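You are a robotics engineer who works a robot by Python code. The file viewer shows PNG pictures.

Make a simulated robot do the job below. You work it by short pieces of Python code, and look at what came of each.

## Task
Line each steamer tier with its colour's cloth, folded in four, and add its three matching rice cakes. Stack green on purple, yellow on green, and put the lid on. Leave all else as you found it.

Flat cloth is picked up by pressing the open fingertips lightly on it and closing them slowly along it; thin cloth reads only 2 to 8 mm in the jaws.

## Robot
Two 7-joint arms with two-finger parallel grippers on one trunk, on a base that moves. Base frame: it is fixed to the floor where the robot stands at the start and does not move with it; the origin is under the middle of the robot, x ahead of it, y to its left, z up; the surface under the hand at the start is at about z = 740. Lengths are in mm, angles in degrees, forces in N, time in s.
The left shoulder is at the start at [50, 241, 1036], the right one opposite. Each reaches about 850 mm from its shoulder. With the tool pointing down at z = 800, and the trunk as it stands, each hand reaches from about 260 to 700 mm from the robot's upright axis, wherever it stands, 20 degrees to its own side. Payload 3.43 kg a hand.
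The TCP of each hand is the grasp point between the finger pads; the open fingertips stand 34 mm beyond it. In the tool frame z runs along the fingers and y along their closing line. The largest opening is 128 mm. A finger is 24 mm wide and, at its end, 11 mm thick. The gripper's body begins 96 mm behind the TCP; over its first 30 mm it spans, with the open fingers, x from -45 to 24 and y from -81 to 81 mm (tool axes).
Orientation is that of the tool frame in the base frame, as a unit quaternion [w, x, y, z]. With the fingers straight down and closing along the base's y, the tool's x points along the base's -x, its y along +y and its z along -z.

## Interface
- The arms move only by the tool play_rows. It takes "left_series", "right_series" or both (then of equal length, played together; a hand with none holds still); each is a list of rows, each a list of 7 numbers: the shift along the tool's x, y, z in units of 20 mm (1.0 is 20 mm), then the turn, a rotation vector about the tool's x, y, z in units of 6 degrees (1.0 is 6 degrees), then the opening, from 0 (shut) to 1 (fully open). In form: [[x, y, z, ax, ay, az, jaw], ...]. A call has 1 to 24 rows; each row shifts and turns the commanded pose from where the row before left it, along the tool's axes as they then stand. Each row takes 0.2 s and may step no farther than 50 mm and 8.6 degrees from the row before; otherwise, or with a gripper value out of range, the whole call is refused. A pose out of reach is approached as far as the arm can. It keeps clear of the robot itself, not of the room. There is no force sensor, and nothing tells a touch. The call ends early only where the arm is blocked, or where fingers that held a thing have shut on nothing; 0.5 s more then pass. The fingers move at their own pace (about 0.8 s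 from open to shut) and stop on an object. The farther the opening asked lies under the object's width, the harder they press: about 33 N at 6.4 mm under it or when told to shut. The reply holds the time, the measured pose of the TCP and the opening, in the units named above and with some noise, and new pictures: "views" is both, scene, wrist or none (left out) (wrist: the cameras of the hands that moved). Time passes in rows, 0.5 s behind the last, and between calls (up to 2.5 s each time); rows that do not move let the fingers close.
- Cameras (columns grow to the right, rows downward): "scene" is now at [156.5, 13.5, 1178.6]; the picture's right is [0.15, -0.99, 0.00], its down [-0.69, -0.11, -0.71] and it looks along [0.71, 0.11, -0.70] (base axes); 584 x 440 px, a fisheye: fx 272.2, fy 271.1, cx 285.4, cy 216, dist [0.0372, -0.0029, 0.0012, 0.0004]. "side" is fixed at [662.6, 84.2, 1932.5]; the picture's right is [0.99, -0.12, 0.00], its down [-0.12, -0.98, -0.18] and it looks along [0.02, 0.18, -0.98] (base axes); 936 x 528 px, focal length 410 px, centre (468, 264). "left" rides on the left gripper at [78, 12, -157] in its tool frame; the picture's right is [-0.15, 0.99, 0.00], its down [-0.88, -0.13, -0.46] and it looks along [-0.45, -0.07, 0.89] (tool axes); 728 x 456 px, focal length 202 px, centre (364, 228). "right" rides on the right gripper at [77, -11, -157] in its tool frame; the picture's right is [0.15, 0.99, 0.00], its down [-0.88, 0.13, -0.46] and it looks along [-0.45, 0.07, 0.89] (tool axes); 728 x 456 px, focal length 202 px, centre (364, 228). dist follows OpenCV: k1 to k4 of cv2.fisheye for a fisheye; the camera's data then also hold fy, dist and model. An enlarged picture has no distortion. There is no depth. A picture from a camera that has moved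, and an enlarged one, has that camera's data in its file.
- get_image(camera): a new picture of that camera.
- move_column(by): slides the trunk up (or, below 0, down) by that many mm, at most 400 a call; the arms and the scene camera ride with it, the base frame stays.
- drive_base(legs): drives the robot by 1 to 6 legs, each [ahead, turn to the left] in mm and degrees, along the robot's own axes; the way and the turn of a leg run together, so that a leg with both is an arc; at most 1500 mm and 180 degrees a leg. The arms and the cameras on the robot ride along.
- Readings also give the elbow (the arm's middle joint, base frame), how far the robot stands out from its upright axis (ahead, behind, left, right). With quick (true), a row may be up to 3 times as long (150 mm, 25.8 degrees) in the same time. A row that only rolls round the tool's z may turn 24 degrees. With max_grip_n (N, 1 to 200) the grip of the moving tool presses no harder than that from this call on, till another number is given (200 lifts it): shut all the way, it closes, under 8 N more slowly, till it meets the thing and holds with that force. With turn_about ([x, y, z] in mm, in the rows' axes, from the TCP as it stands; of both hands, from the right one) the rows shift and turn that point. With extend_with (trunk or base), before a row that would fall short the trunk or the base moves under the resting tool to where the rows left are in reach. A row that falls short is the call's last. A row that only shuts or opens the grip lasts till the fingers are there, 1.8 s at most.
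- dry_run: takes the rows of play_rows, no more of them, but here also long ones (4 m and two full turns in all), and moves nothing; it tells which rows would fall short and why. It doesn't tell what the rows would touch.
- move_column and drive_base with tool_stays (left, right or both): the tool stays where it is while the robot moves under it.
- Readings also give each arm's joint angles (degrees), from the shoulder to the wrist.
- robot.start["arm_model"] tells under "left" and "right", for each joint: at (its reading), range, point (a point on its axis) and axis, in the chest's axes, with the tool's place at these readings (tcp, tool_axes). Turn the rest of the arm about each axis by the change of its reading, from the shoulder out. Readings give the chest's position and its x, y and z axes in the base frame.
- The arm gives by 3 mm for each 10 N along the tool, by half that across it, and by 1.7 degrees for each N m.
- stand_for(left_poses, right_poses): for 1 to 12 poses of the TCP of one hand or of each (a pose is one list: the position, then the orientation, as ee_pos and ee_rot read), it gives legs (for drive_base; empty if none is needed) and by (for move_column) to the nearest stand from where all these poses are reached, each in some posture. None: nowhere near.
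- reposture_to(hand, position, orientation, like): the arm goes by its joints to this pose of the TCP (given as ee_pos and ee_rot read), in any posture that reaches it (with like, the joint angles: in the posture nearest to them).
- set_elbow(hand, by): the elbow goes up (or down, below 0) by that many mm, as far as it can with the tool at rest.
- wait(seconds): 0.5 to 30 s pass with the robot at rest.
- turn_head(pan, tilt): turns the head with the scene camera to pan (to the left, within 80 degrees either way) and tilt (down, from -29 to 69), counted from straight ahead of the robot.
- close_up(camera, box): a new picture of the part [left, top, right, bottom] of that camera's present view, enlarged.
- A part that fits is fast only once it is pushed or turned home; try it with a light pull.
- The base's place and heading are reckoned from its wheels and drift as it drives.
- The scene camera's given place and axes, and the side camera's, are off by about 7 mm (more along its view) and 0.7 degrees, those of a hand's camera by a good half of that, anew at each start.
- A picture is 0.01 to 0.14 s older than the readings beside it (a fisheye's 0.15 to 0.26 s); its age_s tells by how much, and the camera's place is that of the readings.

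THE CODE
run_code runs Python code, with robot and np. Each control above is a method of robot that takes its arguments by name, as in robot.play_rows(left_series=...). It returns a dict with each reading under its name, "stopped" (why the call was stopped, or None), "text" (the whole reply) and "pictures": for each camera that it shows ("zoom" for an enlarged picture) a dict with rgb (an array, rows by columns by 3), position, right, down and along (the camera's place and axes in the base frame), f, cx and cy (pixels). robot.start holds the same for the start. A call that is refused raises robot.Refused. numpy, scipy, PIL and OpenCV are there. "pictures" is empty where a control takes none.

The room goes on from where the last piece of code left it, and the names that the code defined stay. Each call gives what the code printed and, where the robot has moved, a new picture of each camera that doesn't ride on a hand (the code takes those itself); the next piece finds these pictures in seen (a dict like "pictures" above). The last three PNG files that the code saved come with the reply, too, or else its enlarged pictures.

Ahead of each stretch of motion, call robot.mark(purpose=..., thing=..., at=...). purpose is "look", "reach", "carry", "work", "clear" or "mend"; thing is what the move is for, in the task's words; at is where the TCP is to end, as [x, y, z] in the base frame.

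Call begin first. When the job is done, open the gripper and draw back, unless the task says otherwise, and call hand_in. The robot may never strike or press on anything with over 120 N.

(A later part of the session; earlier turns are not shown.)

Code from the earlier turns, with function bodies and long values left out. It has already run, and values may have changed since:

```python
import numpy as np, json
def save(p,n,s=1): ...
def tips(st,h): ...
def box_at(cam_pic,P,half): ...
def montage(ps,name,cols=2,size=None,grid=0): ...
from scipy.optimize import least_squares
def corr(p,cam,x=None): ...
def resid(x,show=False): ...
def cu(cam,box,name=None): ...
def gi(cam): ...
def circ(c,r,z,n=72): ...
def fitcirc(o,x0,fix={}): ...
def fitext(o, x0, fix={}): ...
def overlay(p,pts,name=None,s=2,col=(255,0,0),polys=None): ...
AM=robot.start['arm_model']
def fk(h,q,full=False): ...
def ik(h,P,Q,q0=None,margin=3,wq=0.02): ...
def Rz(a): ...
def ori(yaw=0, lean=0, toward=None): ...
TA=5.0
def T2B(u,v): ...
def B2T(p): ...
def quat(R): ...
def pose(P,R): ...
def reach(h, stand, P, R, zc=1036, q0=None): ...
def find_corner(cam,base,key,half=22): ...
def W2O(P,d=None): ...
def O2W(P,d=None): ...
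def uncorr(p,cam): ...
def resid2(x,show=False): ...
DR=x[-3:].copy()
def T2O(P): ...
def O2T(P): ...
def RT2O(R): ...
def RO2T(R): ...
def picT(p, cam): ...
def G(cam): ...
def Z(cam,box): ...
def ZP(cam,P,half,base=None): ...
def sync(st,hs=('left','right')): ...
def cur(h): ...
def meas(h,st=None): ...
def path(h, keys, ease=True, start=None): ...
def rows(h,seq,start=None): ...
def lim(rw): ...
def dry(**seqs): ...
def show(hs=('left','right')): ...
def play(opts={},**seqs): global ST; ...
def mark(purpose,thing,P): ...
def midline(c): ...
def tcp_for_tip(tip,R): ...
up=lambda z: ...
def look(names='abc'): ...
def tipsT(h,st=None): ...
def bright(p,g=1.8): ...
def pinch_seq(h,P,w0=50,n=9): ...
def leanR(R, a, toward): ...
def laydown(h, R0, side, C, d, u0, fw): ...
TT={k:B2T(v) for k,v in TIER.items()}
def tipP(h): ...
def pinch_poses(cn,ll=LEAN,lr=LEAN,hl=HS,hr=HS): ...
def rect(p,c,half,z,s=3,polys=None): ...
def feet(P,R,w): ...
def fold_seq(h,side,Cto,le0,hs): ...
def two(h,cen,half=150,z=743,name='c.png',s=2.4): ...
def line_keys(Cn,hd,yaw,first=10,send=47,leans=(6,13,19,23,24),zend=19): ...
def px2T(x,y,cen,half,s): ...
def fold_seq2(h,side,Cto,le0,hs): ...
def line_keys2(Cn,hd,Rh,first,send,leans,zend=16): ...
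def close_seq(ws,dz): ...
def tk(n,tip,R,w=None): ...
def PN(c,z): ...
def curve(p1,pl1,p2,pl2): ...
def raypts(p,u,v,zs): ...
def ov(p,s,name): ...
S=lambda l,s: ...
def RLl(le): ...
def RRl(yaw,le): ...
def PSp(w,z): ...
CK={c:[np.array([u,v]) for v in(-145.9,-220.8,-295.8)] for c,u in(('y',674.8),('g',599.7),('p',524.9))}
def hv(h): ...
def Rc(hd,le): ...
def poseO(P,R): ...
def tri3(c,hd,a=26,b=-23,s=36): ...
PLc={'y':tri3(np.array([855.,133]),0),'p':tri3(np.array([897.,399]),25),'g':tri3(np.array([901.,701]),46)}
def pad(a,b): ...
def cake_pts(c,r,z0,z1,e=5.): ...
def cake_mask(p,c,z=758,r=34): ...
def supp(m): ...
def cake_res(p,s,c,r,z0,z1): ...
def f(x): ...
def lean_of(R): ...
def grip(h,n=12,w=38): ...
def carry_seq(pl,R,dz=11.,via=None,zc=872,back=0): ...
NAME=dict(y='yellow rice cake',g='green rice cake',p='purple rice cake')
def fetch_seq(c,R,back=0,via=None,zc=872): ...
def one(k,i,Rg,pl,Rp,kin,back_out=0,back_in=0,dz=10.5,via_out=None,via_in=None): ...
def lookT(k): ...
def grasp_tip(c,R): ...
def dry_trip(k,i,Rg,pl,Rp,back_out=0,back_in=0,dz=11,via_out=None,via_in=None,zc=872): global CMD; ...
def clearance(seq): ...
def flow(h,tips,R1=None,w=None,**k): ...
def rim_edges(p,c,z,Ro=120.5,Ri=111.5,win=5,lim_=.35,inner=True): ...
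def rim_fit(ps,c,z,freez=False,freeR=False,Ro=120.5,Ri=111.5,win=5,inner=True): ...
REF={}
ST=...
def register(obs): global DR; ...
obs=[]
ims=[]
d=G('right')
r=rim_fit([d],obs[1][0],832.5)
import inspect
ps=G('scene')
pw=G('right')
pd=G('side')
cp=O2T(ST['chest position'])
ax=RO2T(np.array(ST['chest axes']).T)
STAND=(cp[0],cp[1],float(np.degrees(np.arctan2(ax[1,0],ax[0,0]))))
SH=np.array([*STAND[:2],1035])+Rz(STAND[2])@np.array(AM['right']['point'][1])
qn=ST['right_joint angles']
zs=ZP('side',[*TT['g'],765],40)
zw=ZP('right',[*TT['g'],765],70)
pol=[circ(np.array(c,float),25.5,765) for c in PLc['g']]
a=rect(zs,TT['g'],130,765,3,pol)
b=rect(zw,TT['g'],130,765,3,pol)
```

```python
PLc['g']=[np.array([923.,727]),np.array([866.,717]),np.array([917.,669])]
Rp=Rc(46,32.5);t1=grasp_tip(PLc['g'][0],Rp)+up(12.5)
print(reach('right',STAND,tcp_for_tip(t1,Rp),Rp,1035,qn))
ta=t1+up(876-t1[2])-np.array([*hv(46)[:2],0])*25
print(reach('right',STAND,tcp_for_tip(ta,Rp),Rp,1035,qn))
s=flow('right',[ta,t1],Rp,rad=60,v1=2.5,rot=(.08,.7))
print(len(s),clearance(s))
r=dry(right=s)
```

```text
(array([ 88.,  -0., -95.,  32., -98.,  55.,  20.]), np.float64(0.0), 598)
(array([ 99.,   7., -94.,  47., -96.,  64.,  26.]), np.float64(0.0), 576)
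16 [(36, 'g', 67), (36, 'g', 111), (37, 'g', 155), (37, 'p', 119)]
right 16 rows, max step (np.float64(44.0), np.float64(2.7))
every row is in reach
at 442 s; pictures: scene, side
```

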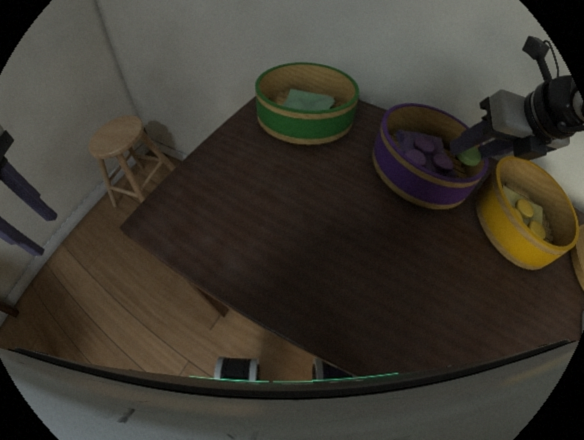

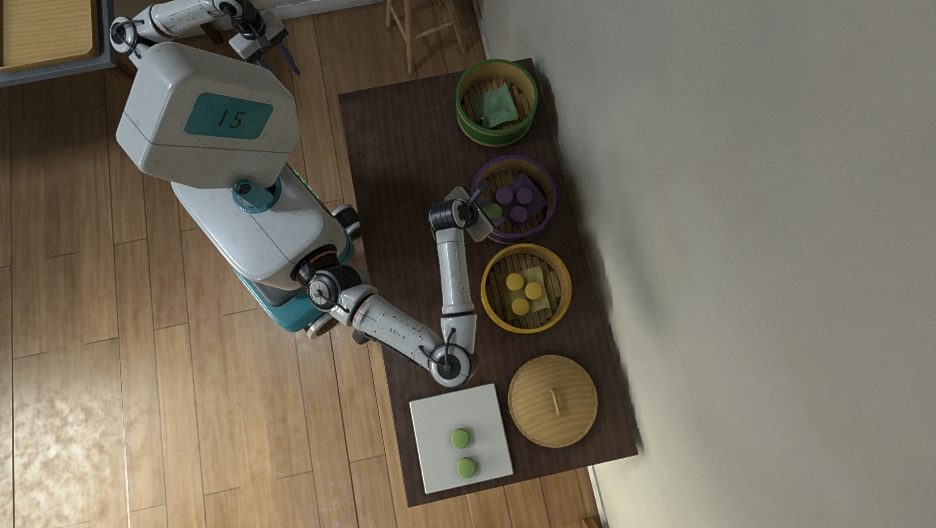

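```python
mark('carry',NAME['g'],s[-1][0]);assert play(right=s)
lookT('g')
Rp1=Rc(46,23)
for hd in (-100,-110,-120):
    Rg=Rc(hd,23)
    for i in (1,2):
        t=grasp_tip(CK['g'][i],Rg);print(hd,i,reach('right',STAND,tcp_for_tip(t,Rg),Rg,1035,qn))
```

```text
NOTE ["right joints allow a turn about the tool's z of: [150.0, -190.0]"]
right T [915.5 719.6 800.8] err [-0.06, 0.3, -0.22] rot err [ 0.1 -0.1 -0.2] w 49.4 q [88.8, -0.4, -98.3, 32.1, -94.4, 53.6, 20.2] elbow [ 669.  374. 1026.]
t 445.3 base [222.0, 394.9, 34.5] chest z 1034.9
c.png tile 936 584
-100 1 (array([ -24.,  141.,  -85.,  110., -161.,  -13., -151.]), np.float64(0.0), 382)
-100 2 (array([ -21.,  132.,  -91.,   94., -161.,  -21., -154.]), np.float64(0.0), 446)
-110 1 (array([ -31.,  141.,  -82.,  107., -161.,  -19., -138.]), np.float64(0.0), 395)
-110 2 (array([ -28.,  131.,  -89.,   90., -161.,  -27., -142.]), np.float64(0.0), 458)
-120 1 (array([ -36.,  140.,  -81.,  103., -161.,  -25., -127.]), np.float64(0.0), 410)
-120 2 (array([ -34.,  130.,  -87.,   86., -161.,  -33., -130.]), np.float64(0.0), 473)
at 445 s; pictures: scene, side, c.png
```

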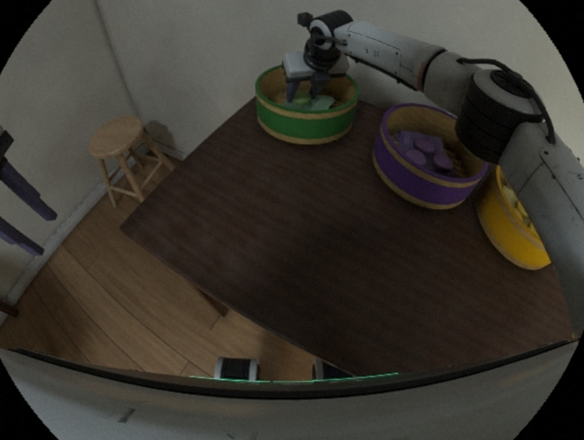

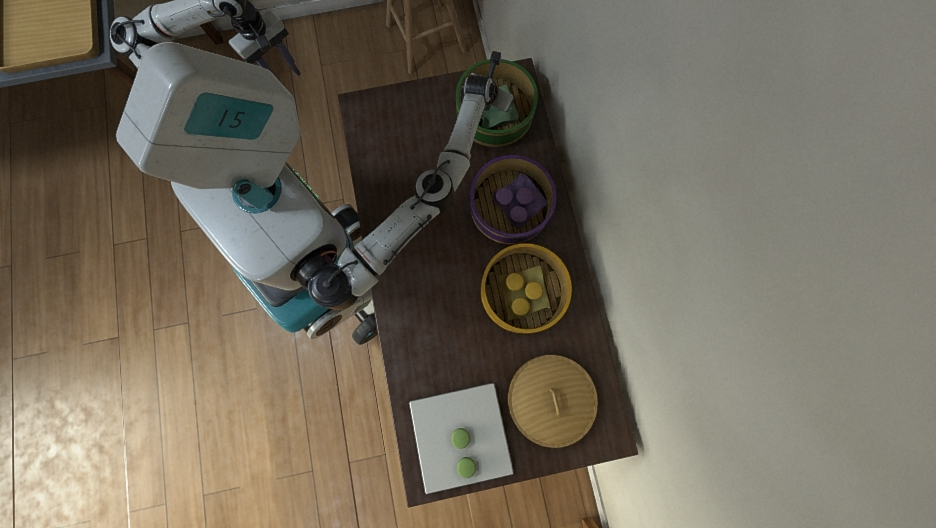

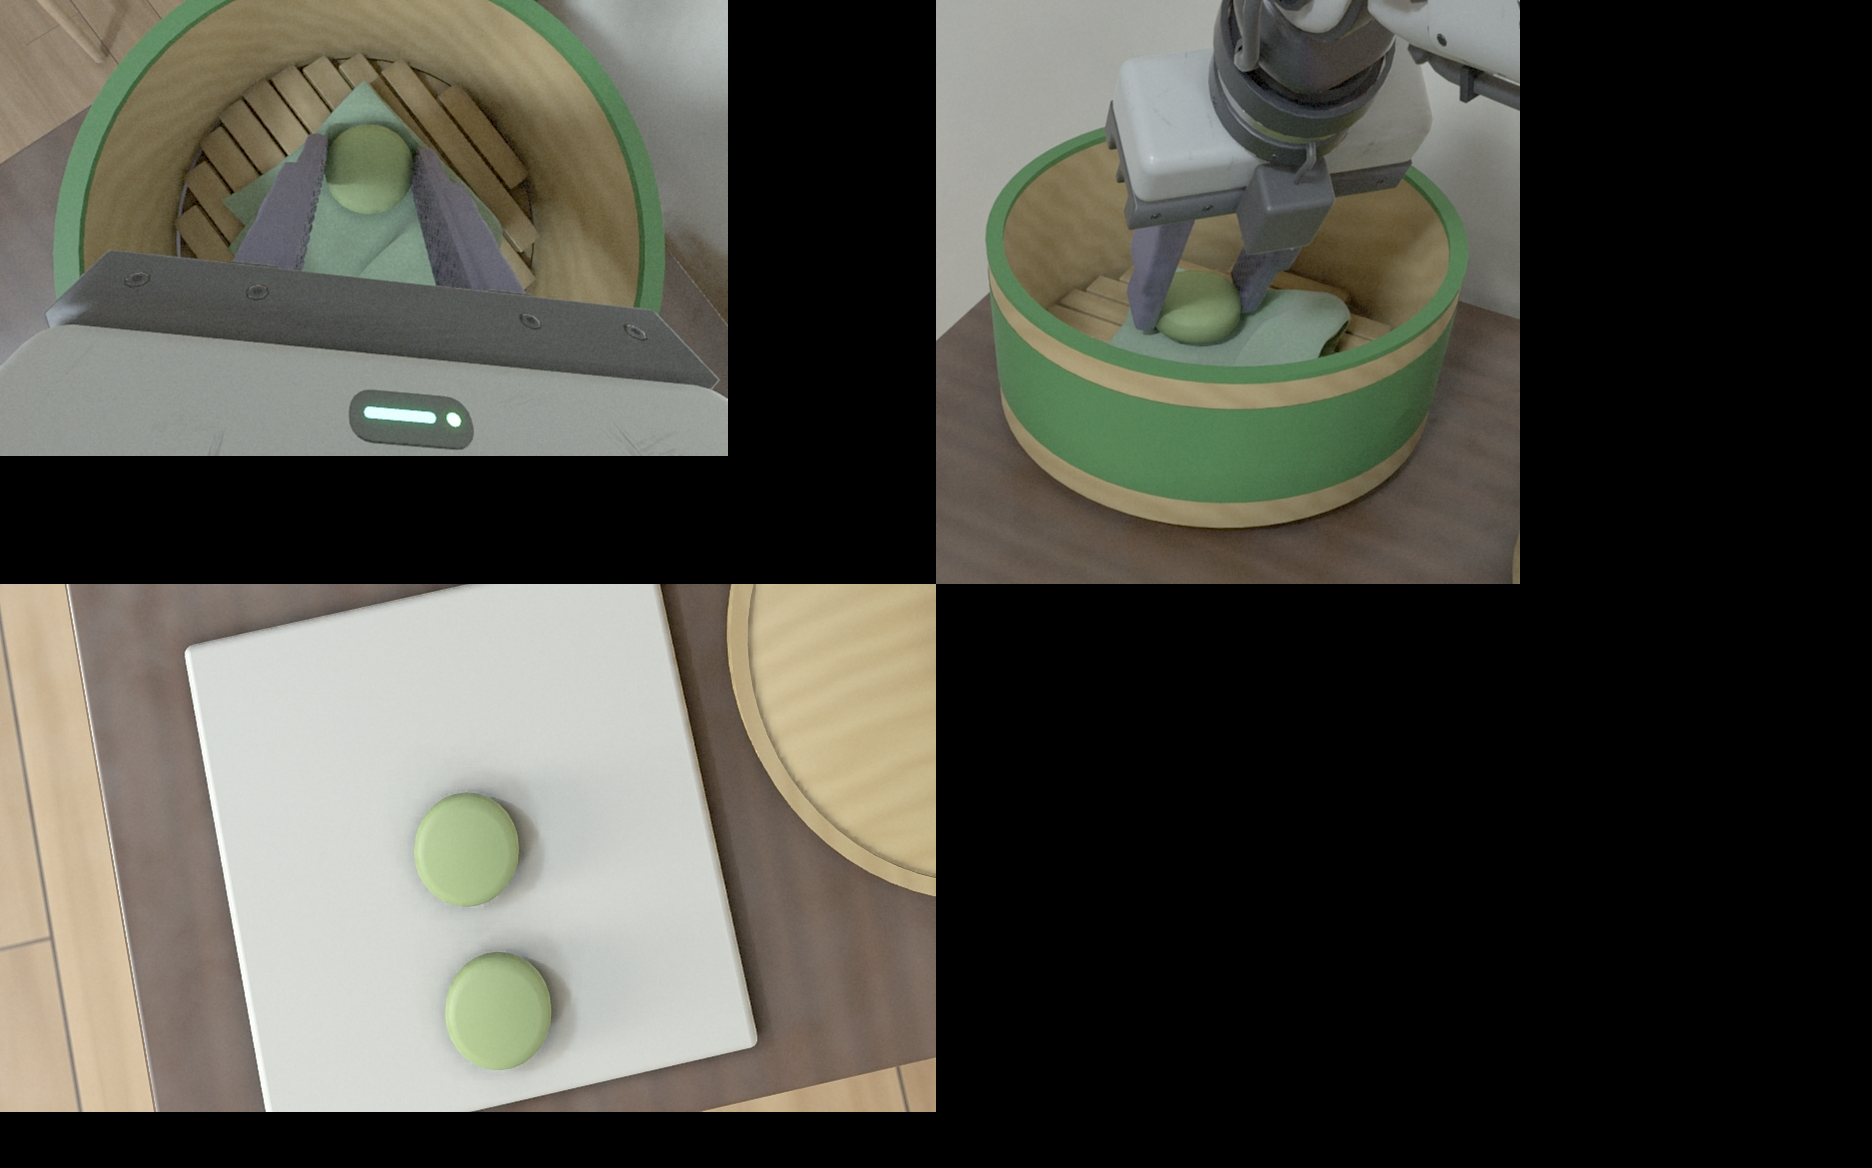

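```python
def track(seq,q0=None,zc=1035,step=3):
    q=np.array(ST['right_joint angles'] if q0 is None else q0,float);Rb=Rz(STAND[2])
    for j,(P,R,w) in enumerate(seq):
        Pc=Rb.T@(P-[STAND[0],STAND[1],zc]);Qc=Rb.T@R;q,e=ik('right',Pc,Qc,q)
        if j%step==0 or j==len(seq)-1: print(j,(P+34*R[:,2]).round(),q.round(),round(e,1),round(np.linalg.norm(Pc-236*Qc[:,2]-np.array(AM['right']['point'][1]))))
    return q
print(AM['right']['range'])
Rg=Rc(-105,23);Rp1=Rc(46,23)
via=[np.array([850,330,875.]),np.array([770,30,875.])]
s,s2=dry_trip('g',1,Rg,PLc['g'][1],Rp1,25,25,12.5,via,via[::-1])
q=track(s);q=track(s2,q);print(clearance(s),clearance(s2))
```

```text
[[-66.0, 170.0], [-23.0, 147.0], [-147.0, 147.0], [2.0, 144.0], [-164.0, 164.0], [-115.0, 115.0], [-172.0, 172.0]]
35 33 every row is in reach
0 [927. 731. 780.] [ 90.   1. -98.  34. -94.  54.  21.] 0.0 595
3 [917. 716. 835.] [ 96.   7. -98.  46. -94.  59.  26.] 0.0 577
6 [898. 631. 870.] [103.  26. -99.  75. -97.  63.  36.] 0.0 509
9 [879. 515. 874.] [ 108.   44. -101.   99. -103.   69.   57.] 0.0 426
12 [861. 398. 874.] [ 112.   59. -103.  115. -106.   80.   76.] 0.0 360
15 [837. 282. 875.] [ 116.   73. -103.  125. -107.   92.   91.] 0.0 317
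18 [807. 168. 875.] [ 119.   87. -102.  129. -106.  105.  102.] 0.0 297
21 [775.  54. 875.] [  96.  101.  -77.  127. -106.  112.  108.] 0.0 309
24 [715. -47. 868.] [  89.  116.  -73.  124. -104.  112.  112.] 0.0 322
27 [ 648. -144.  857.] [  90.  130.  -76.  117. -106.  110.  109.] 0.0 352
30 [ 601. -212.  815.] [  91.  138.  -85.  110. -111.  102.  103.] 0.0 381
33 [ 597. -223.  763.] [  93.  140.  -95.  109. -116.   94.  104.] 0.0 387
34 [ 596. -223.  758.] [  94.  140.  -96.  109. -116.   94.  104.] 0.0 388
0 [ 597. -221.  766.] [  93.  140.  -94.  109. -115.   95.  104.] 0.0 386
3 [ 604. -201.  828.] [  91.  138.  -82.  112. -110.  104.  104.] 0.0 375
6 [ 653. -127.  870.] [  90.  130.  -73.  120. -104.  111.  104.] 0.0 340
9 [728. -27. 874.] [  88.  114.  -71.  124. -102.  112.  105.] 0.0 322
12 [784.  84. 875.] [  88.   97.  -70.  125. -102.  110.   99.] 0.0 317
15 [817. 204. 875.] [  88.   80.  -70.  124. -104.  107.   90.] 0.0 324
18 [846. 326. 875.] [  89.   64.  -71.  115. -106.  101.   75.] 0.0 362
21 [851. 451. 874.] [  89.   48.  -73.  103. -107.   95.   59.] 0.0 411
24 [852. 576. 873.] [  90.   29.  -74.   84. -107.   89.   42.] 0.0 481
27 [856. 687. 850.] [  90.    9.  -77.   56. -109.   81.   30.] 0.0 557
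30 [867. 718. 789.] [  86.    1.  -79.   42. -111.   74.   25.] 0.0 584
32 [870. 721. 771.] [  85.   -0.  -79.   39. -111.   71.   24.] 0.0 588
[(30, 'g', 73), (32, 'g', 112), (33, 'g', 151), (33, 'p', 83)] [(23, 'g', 67), (30, 'g', 99), (32, 'g', 137), (33, 'p', 103)]
at 445 s; pictures: scene, side
```

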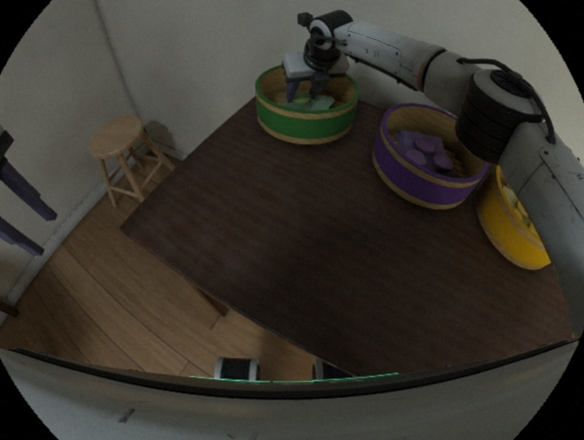

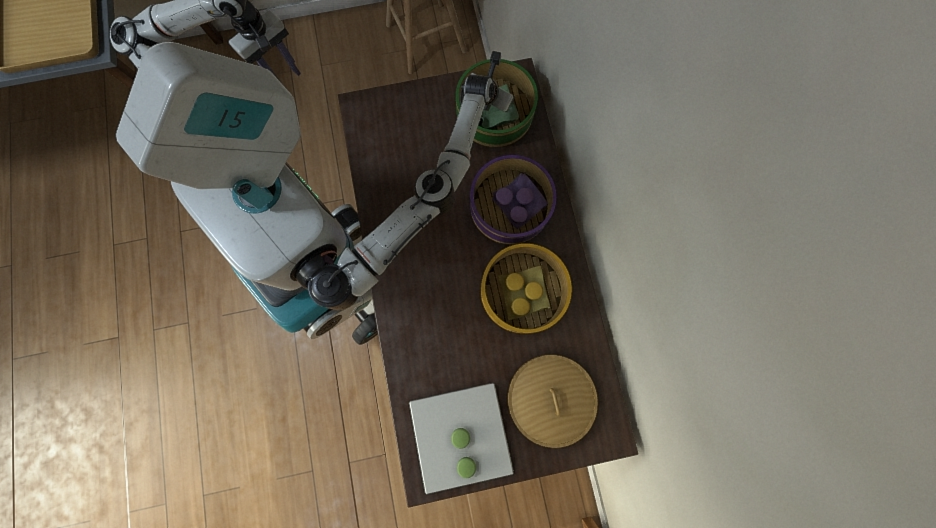

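```python
rel,s=fetch_seq(CK['g'][1],Rg,25,via)
mark('clear',NAME['g'],cur('right')[0]);assert play(right=rel)
mark('reach',NAME['g'],s[-1][0]);assert play(right=s[:24])
pw=G('right')
est={}
for i in (1,2):
    z=ZP('right',[*CK['g'][i],758],45,pw)
    m=cake_mask(z,CK['g'][i]);sp=supp(m)
    f=least_squares(lambda c:cake_res(z,sp,c,25.7,751.5,765.1),np.array(CK['g'][i],float));est[i]=f.x;print(i,CK['g'][i],f.x,np.abs(f.fun).mean())
lk=ZP('side',[*TT['g'],765],40)
montage([overlay(pw,None,s=1,polys=[circ(CK['g'][i],25.5,764) for i in (1,2)]),bright(z),bright(lk)],'c.png')
```

```text
NOTE ["right joints allow a turn about the tool's z of: [150.0, -190.0]"]
right T [915.6 719.5 801.2] err [0.03, 0.19, 0.18] rot err [ 0.1 -0.1 -0.2] w 60.5 q [88.9, -0.4, -98.3, 32.1, -94.4, 53.6, 20.1] elbow [ 669.  374. 1026.]
t 446.1 base [222.0, 394.9, 34.5] chest z 1034.9
NOTE ["right joints allow a turn about the tool's z of: [60.0, -280.0]"]
right T [732.7  -2.7 901.3] err [-0.06, -0.46, -0.54] rot err [-0.  -0.1 -0.2] w 63.5 q [98.6, 110.3, -79.4, 124.9, -106.4, 115.1, 110.1] elbow [ 481. -101. 1026.]
t 451.4 base [222.0, 394.9, 34.5] chest z 1035.5
1 [ 597.9 -217.9] [ 597.7 -217.6] 0.24164879254109792
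2 [ 597.9 -292.9] [ 597.4 -292.6] 0.3543682345746448
c.png tile 936 528
at 451 s; pictures: scene, side, c.png
```

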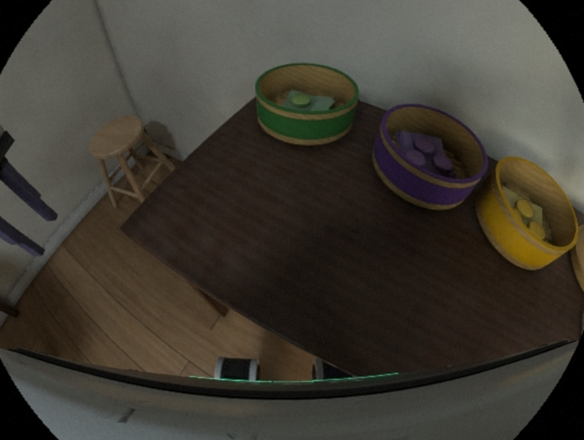

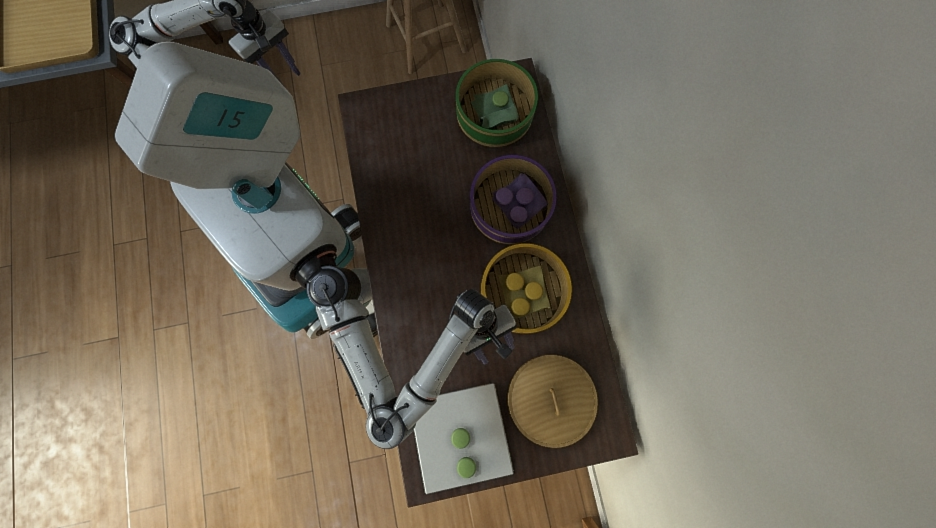

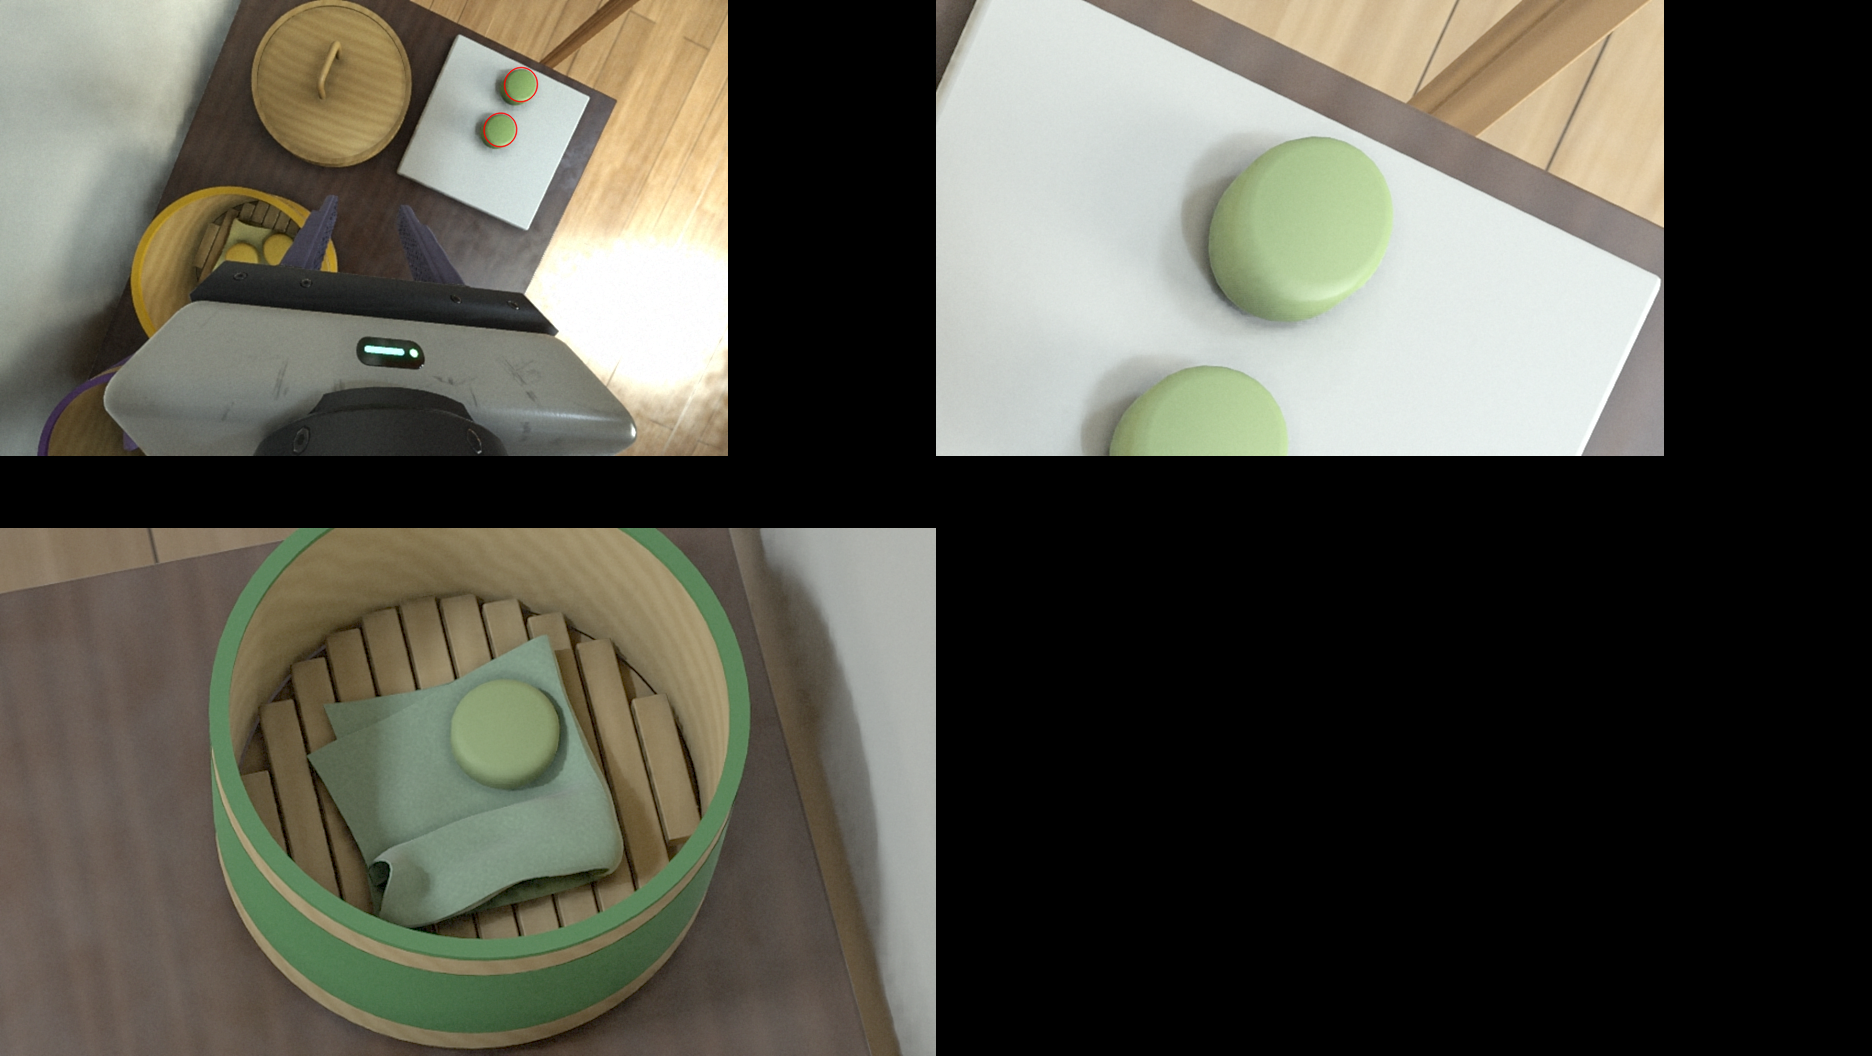

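```python
LIDP=[ZP('right',[864.3,-176.4,780],55,pw)];LIDW=[pw]
assert play(right=s[24:])
e=meas('right')[0]-cur('right')[0];assert np.linalg.norm(e)<3,e
w=grip('right');assert 46<w<53,w
s2=carry_seq(PLc['g'][1],Rp1,12.5,via[::-1],back=20)
r=dry(right=s2);assert 'every row' in r['text']
mark('carry',NAME['g'],s2[-1][0]);assert play(right=s2)
lookT('g')
```

```text
NOTE ["right joints allow a turn about the tool's z of: [70.0, -280.0]"]
right T [ 600.  -210.   788.8] err [0.08, 0.4, -0.59] rot err [ 0.  -0.1 -0.1] w 63.5 q [79.4, 138.6, -94.5, 108.8, -108.5, 83.0, 108.4] elbow [ 332.  -96. 1074.]
t 454.0 base [222.0, 394.9, 34.5] chest z 1035.5
NOTE ["right joints allow a turn about the tool's z of: [70.0, -280.0]"]
right T [ 600.1 -209.8  788.7] err [0.19, 0.59, -0.69] rot err [ 0.  -0.1 -0.1] w 49.8 q [79.4, 138.6, -94.5, 108.9, -108.5, 83.0, 108.4] elbow [ 332.  -96. 1074.]
t 455.8 base [222.0, 394.9, 34.5] chest z 1035.5
right 24 rows, max step (np.float64(81.5), np.float64(16.2))
every row is in reach
NOTE ["right joints allow a turn about the tool's z of: [140.0, -220.0]"]
NOTE ["right joints allow a turn about the tool's z of: [160.0, -190.0]"]
right T [860.3 712.  801.5] err [-0.24, 0.66, -0.39] rot err [ 0.3 -0.1  0.1] w 49.8 q [81.5, -1.0, -70.5, 39.6, -119.3, 74.0, 22.6] elbow [665. 375. 996.]
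t 463.3 base [222.0, 394.9, 34.5] chest z 1035.0
c.png tile 936 584
at 463 s; pictures: scene, side, c.png
```

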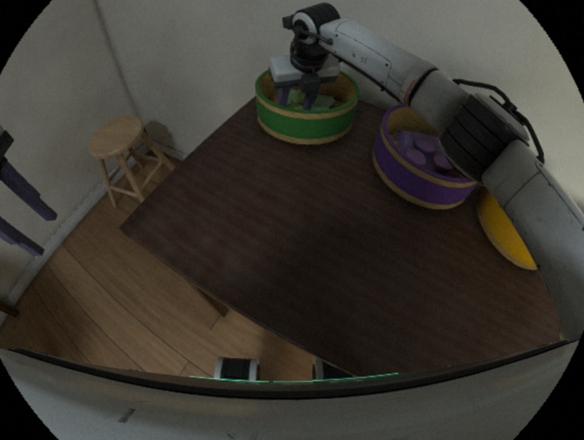

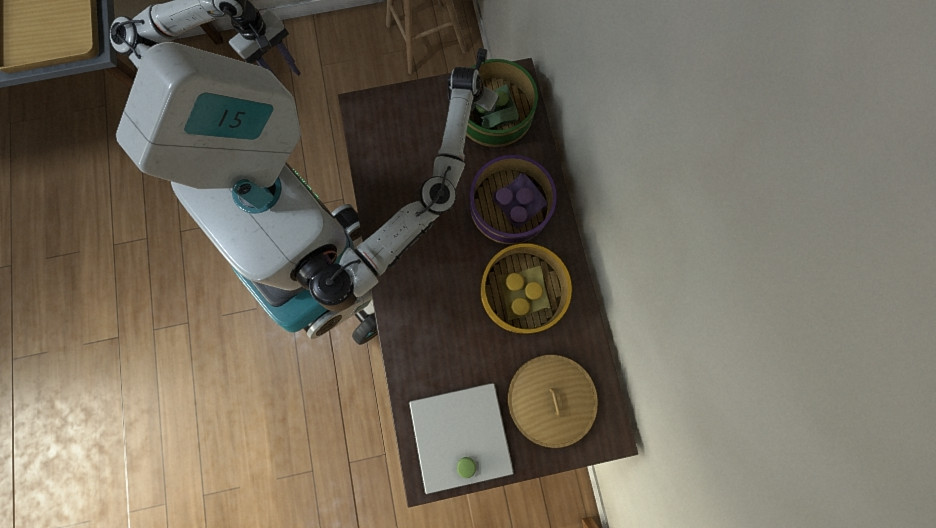

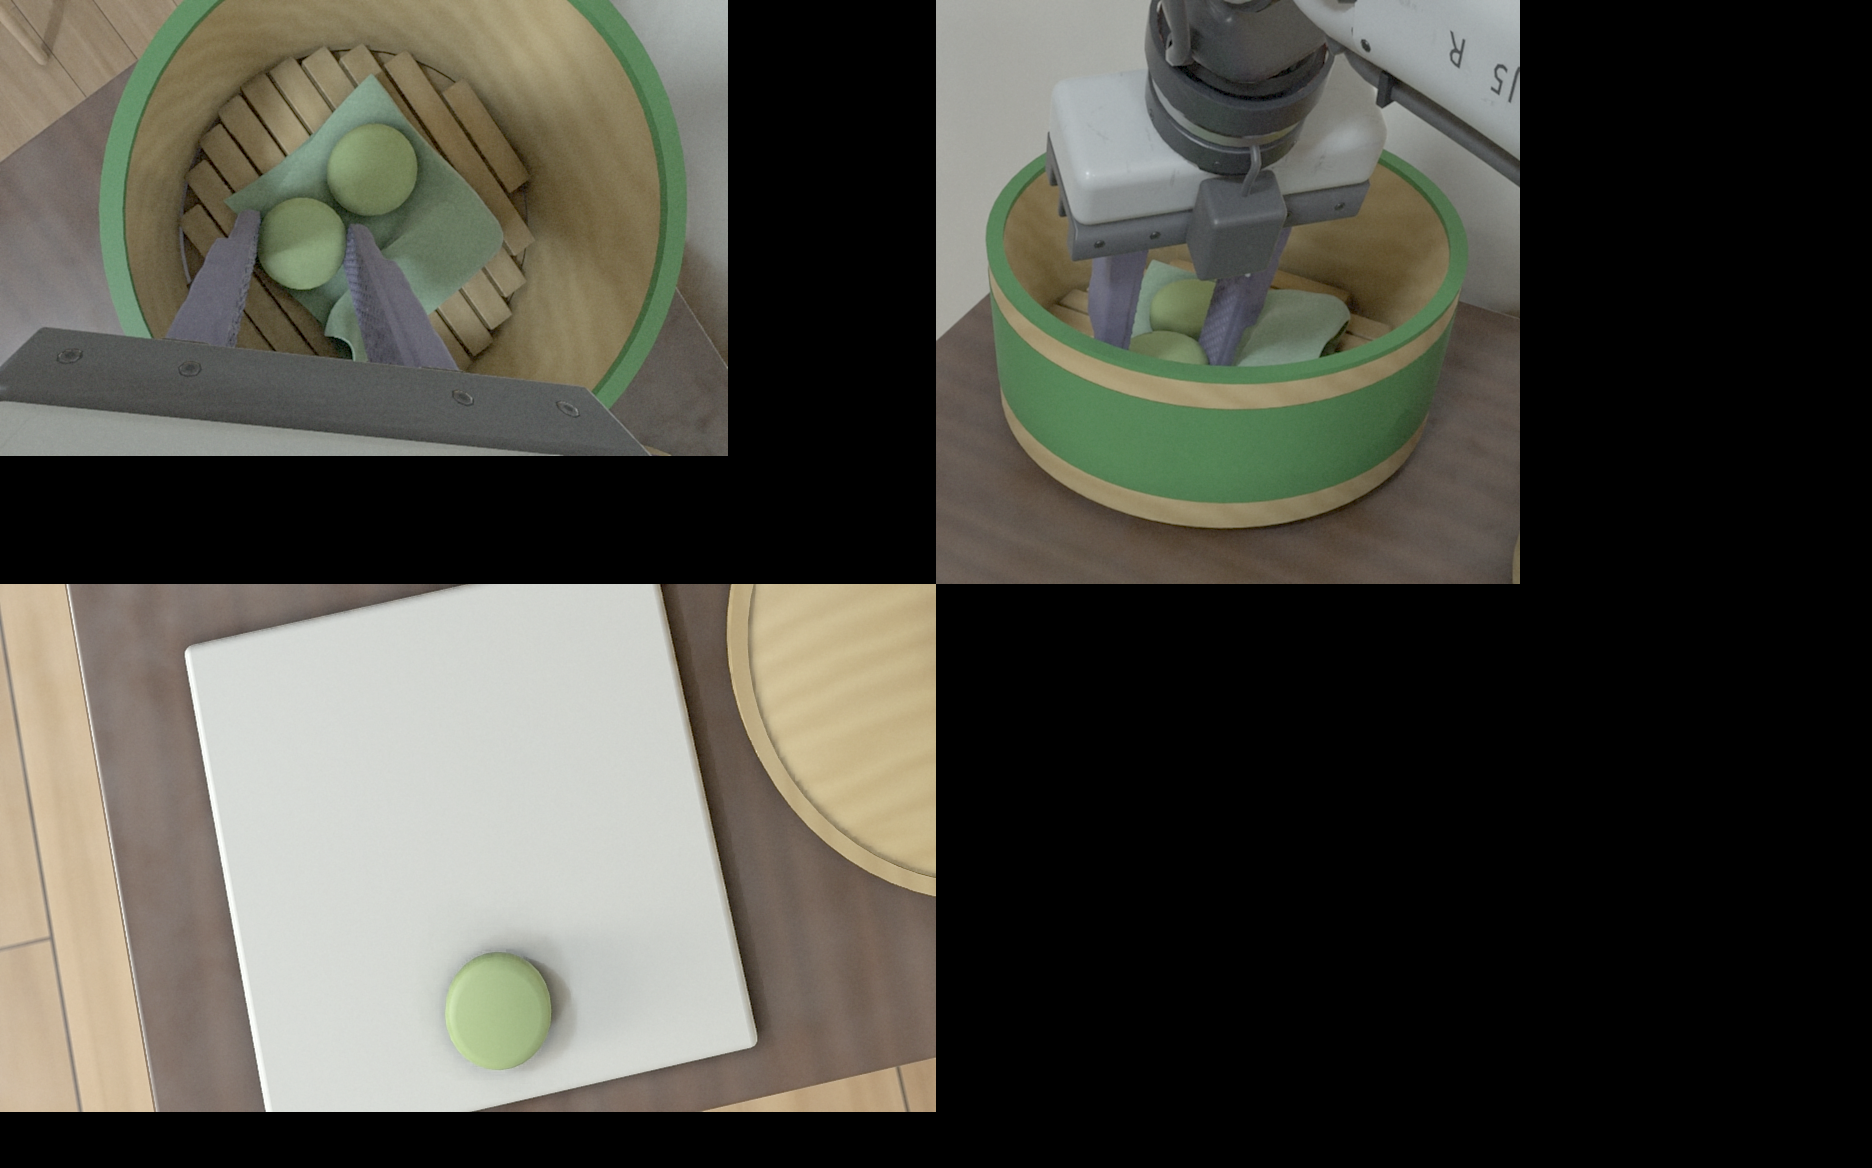

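```python
via=[np.array([840,330,875.]),np.array([755,10,875.])]
Rg=Rc(-100,23)
s,s2=dry_trip('g',2,Rg,PLc['g'][2],Rp1,15,20,13.5,via,via[::-1])
q=track(s,step=4);q=track(s2,q,step=4);print(clearance(s),clearance(s2))
```

```text
33 32 every row is in reach
0 [869. 720. 779.] [  82.   -1.  -70.   40. -119.   75.   23.] 0.0 587
4 [859. 679. 857.] [  87.    9.  -67.   57. -116.   86.   28.] 0.0 554
8 [849. 513. 874.] [  82.   37.  -63.   95. -113.   97.   46.] 0.0 441
12 [838. 340. 875.] [  77.   61.  -57.  116. -109.  105.   68.] 0.0 357
16 [798. 171. 875.] [  74.   88.  -55.  128. -102.  107.   89.] 0.0 305
20 [749.   5. 874.] [ 75. 113. -61. 126. -99. 103.  97.] 0.0 314
24 [ 671. -150.  863.] [  77.  132.  -71.  115. -101.   98.   97.] 0.0 360
28 [ 603. -282.  823.] [  81.  139.  -84.   97. -106.   89.   89.] 0.0 435
32 [ 597. -298.  758.] [  85.  138.  -95.   94. -110.   80.   89.] 0.0 446
0 [ 598. -296.  766.] [  84.  138.  -94.   94. -110.   81.   89.] 0.0 444
4 [ 616. -253.  851.] [  79.  139.  -78.  102. -104.   92.   88.] 0.0 415
8 [ 692. -108.  874.] [  77.  130.  -68.  121. -100.   98.   91.] 0.0 336
12 [765.  50. 875.] [ 76. 110. -60. 129. -99. 100.  88.] 0.0 300
16 [810. 219. 875.] [  77.   83.  -57.  127. -103.  103.   77.] 0.0 310
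20 [852. 388. 874.] [  80.   57.  -61.  110. -108.   99.   55.] 0.0 384
24 [887. 559. 872.] [  85.   30.  -66.   78. -111.   90.   30.] 0.0 498
28 [915. 667. 813.] [  85.    8.  -70.   43. -114.   78.   17.] 0.0 582
31 [921. 673. 772.] [  82.    5.  -71.   38. -115.   73.   15.] 0.0 590
[(27, 'g', 76), (32, 'g', 114), (33, 'g', 155), (33, 'p', 83)] [(14, 'g', 69), (26, 'g', 103), (32, 'g', 146), (32, 'p', 166)]
at 463 s; pictures: scene, side
```

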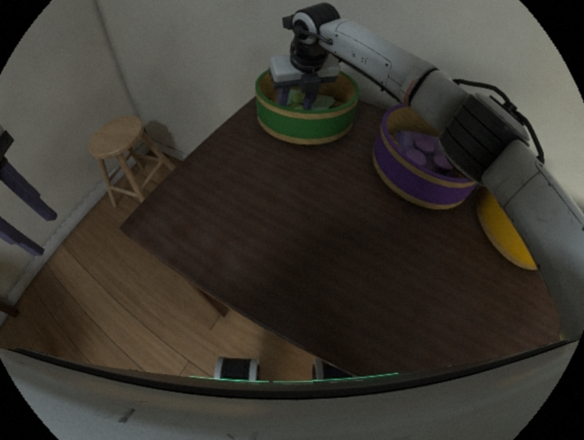

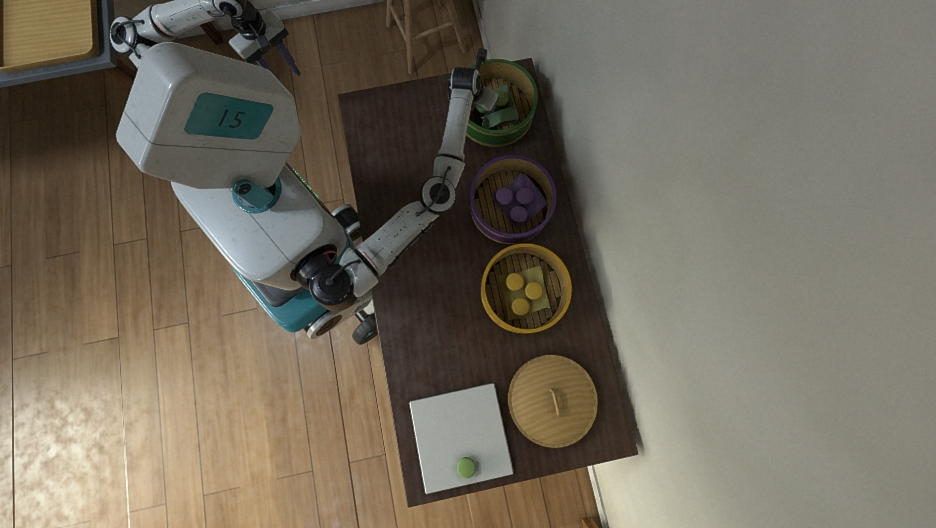

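```python
one('g',2,Rg,PLc['g'][2],Rp1,'g',15,20,13.5,via,via[::-1])
lookT('g')
```

```text
NOTE ["right joints allow a turn about the tool's z of: [160.0, -190.0]"]
right T [860.5 711.9 801.4] err [-0.05, 0.54, -0.49] rot err [ 0.3 -0.1  0.1] w 59.7 q [81.5, -1.0, -70.5, 39.6, -119.3, 74.0, 22.6] elbow [665. 375. 996.]
t 463.8 base [222.0, 394.9, 34.5] chest z 1035.0
NOTE ["right joints allow a turn about the tool's z of: [70.0, -270.0]"]
NOTE ["right joints allow a turn about the tool's z of: [110.0, -260.0]"]
right T [ 600.  -284.4  788.8] err [0.7, 0.79, -0.59] rot err [ 0.  -0.2  0.3] w 62.7 q [82.4, 137.8, -95.7, 94.0, -108.4, 77.4, 89.8] elbow [ 335.  -99. 1063.]
t 471.3 base [222.0, 394.9, 34.5] chest z 1035.9
NOTE ["right joints allow a turn about the tool's z of: [110.0, -260.0]"]
right T [ 599.6 -284.8  788.8] err [0.37, 0.41, -0.59] rot err [-0.1 -0.3  0.1] w 49.8 q [82.3, 137.8, -95.7, 93.9, -108.4, 77.4, 89.9] elbow [ 335.  -99. 1063.]
t 472.9 base [222.0, 394.9, 34.5] chest z 1035.9
NOTE ["right joints allow a turn about the tool's z of: [150.0, -210.0]"]
NOTE ["right joints allow a turn about the tool's z of: [160.0, -190.0]"]
right T [912.3 663.2 802.7] err [0.69, -0.14, -0.19] rot err [ 0.2 -0.  -0.1] w 49.8 q [80.9, 4.9, -67.0, 38.3, -118.8, 73.7, 14.6] elbow [682. 346. 995.]
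t 480.2 base [222.0, 394.9, 34.5] chest z 1036.5
c.png tile 936 584
at 480 s; pictures: scene, side, c.png
```

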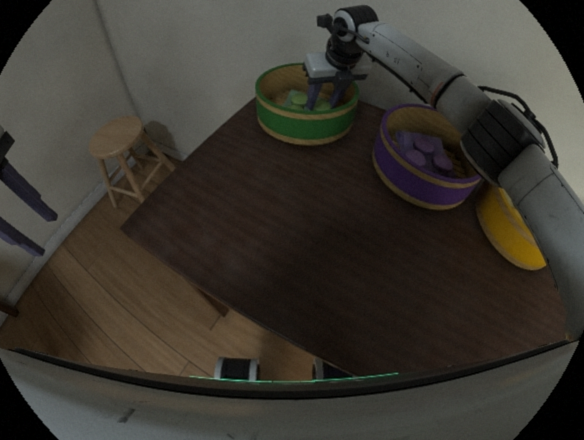

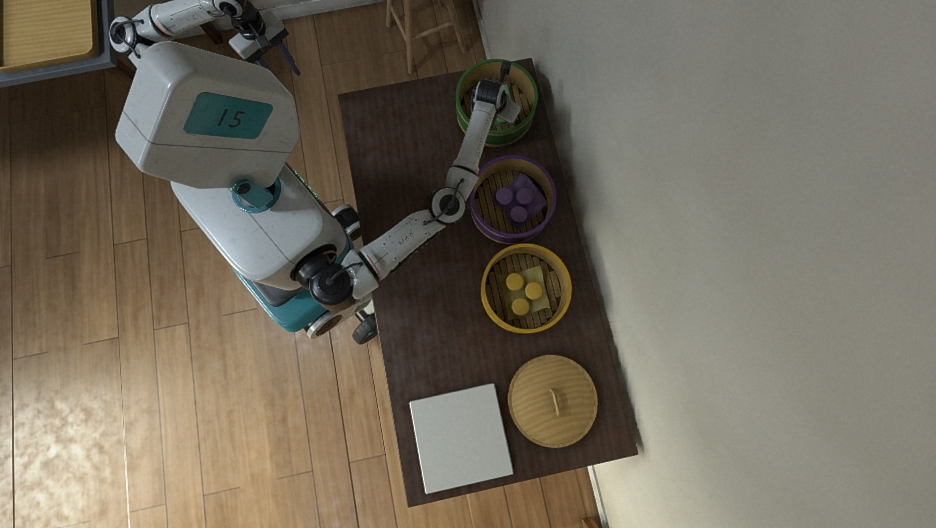

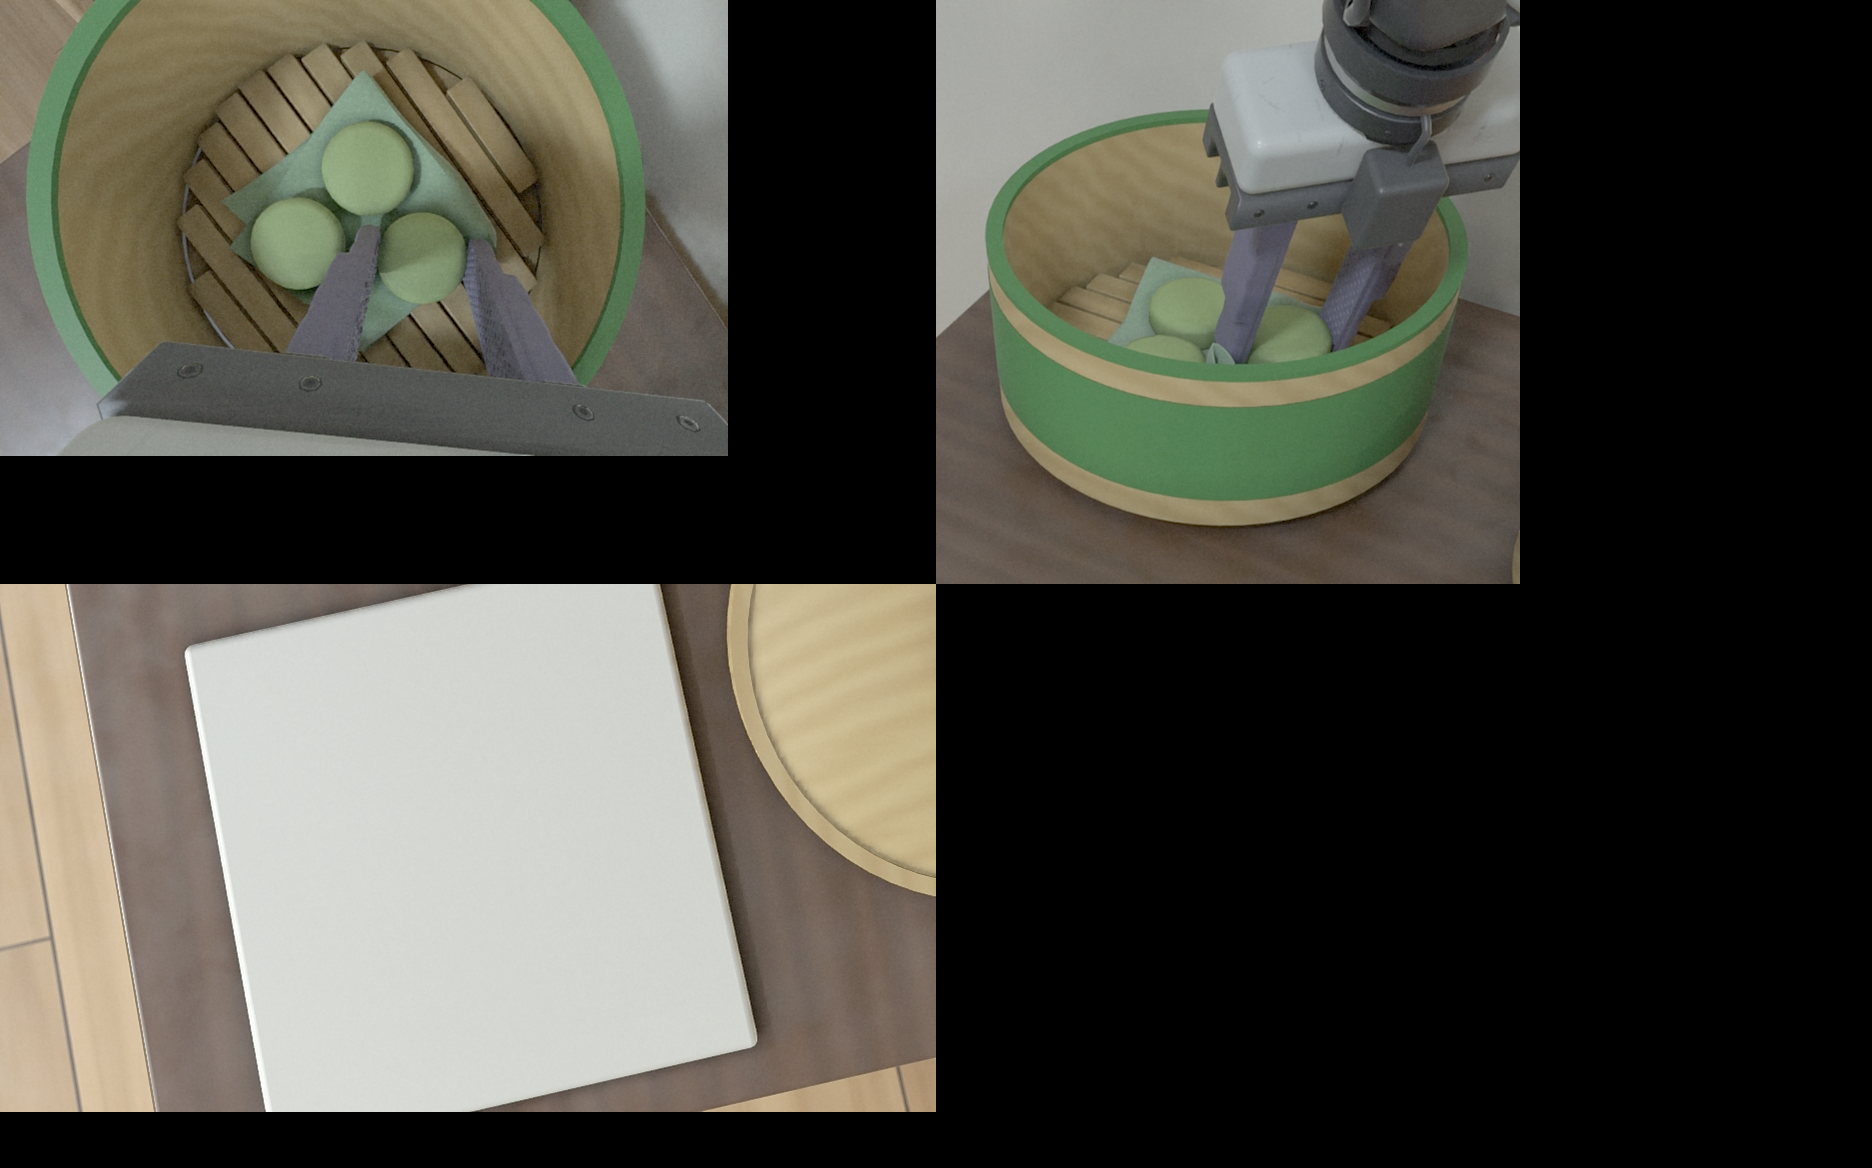

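```python
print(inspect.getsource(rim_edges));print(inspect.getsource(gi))
pw=G('right');ps=G('scene')
print('wrist',rim_fit([pw],TT['g'],832.5),rim_fit([pw],TT['g'],832.5,freez=True))
zs=ZP('scene',[*TT['g'],800],60,ps);print('scene',rim_fit([zs],TT['g'],832.5))
hg=46.
Rg=Rc(hg+90,0);cg=np.array(TT['g'],float)
tg=np.array([*(cg-116*hv(hg)[:2]),779.])
for dz in (0,70,105): print(reach('right',STAND,tcp_for_tip(tg+up(dz),Rg),Rg,1036,ST['right_joint angles']))
P,R0,_=cur('right');t0=P+34*R0[:,2];rel=[(P,R0,60)]
s=flow('right',[t0+up(880-t0[2])-np.array([*hv(46)[:2],0])*20,tg+up(880-tg[2]),tg],Rg,34,start=rel[-1],rad=45,v1=2.5,rot=(.12,.72),wspan=(.3,.6))
for p,R,w in s:
    t=p+34*R[:,2];print(t.round(),round(np.linalg.norm(t[:2]-cg)),round(np.degrees(np.arctan2(R[1,0],R[0,0]))),round(lean_of(R)),round(w))
track(s);r=dry(right=s)
overlay(pw,None,'a.png',2,polys=[circ(cg,120.5,832.5),circ(cg,111.5,832.5)]);
```

```text
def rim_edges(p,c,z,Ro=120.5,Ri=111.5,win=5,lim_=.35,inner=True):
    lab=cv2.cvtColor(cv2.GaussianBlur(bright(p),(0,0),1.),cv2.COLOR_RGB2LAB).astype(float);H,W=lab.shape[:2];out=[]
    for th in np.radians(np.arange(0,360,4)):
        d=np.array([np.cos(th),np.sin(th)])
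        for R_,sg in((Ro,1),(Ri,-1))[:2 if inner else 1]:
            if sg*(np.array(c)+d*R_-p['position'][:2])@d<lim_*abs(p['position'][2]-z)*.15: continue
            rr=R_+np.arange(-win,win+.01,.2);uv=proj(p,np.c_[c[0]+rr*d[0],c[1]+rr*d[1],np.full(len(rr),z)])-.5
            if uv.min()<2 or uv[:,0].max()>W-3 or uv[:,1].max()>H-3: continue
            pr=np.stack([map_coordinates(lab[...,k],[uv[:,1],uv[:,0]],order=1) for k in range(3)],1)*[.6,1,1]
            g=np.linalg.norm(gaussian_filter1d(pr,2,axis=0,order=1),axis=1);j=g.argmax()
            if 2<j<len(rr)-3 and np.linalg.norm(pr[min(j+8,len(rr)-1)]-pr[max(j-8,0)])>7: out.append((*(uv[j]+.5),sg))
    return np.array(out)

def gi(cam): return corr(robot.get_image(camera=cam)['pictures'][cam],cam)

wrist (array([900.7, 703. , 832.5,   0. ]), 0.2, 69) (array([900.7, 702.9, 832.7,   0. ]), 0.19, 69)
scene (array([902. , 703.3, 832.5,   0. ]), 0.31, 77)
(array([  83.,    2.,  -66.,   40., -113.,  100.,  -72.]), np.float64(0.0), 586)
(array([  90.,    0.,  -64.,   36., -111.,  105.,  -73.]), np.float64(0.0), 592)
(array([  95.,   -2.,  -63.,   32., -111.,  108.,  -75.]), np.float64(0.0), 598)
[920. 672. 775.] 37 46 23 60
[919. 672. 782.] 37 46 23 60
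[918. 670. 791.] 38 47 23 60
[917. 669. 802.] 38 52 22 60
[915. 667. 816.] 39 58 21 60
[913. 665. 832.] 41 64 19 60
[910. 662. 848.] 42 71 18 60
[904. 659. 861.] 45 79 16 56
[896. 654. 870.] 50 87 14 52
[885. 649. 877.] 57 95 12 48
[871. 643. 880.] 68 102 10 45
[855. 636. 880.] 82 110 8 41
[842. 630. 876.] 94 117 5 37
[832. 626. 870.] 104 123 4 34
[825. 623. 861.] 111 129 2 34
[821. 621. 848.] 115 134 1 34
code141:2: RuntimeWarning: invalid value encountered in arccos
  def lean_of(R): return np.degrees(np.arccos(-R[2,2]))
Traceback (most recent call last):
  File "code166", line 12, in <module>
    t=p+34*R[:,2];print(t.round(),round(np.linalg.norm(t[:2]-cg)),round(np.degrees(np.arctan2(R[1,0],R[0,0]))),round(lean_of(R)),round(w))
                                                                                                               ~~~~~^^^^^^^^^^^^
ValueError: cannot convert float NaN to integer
at 480 s; pictures: 950_zoom.png
```

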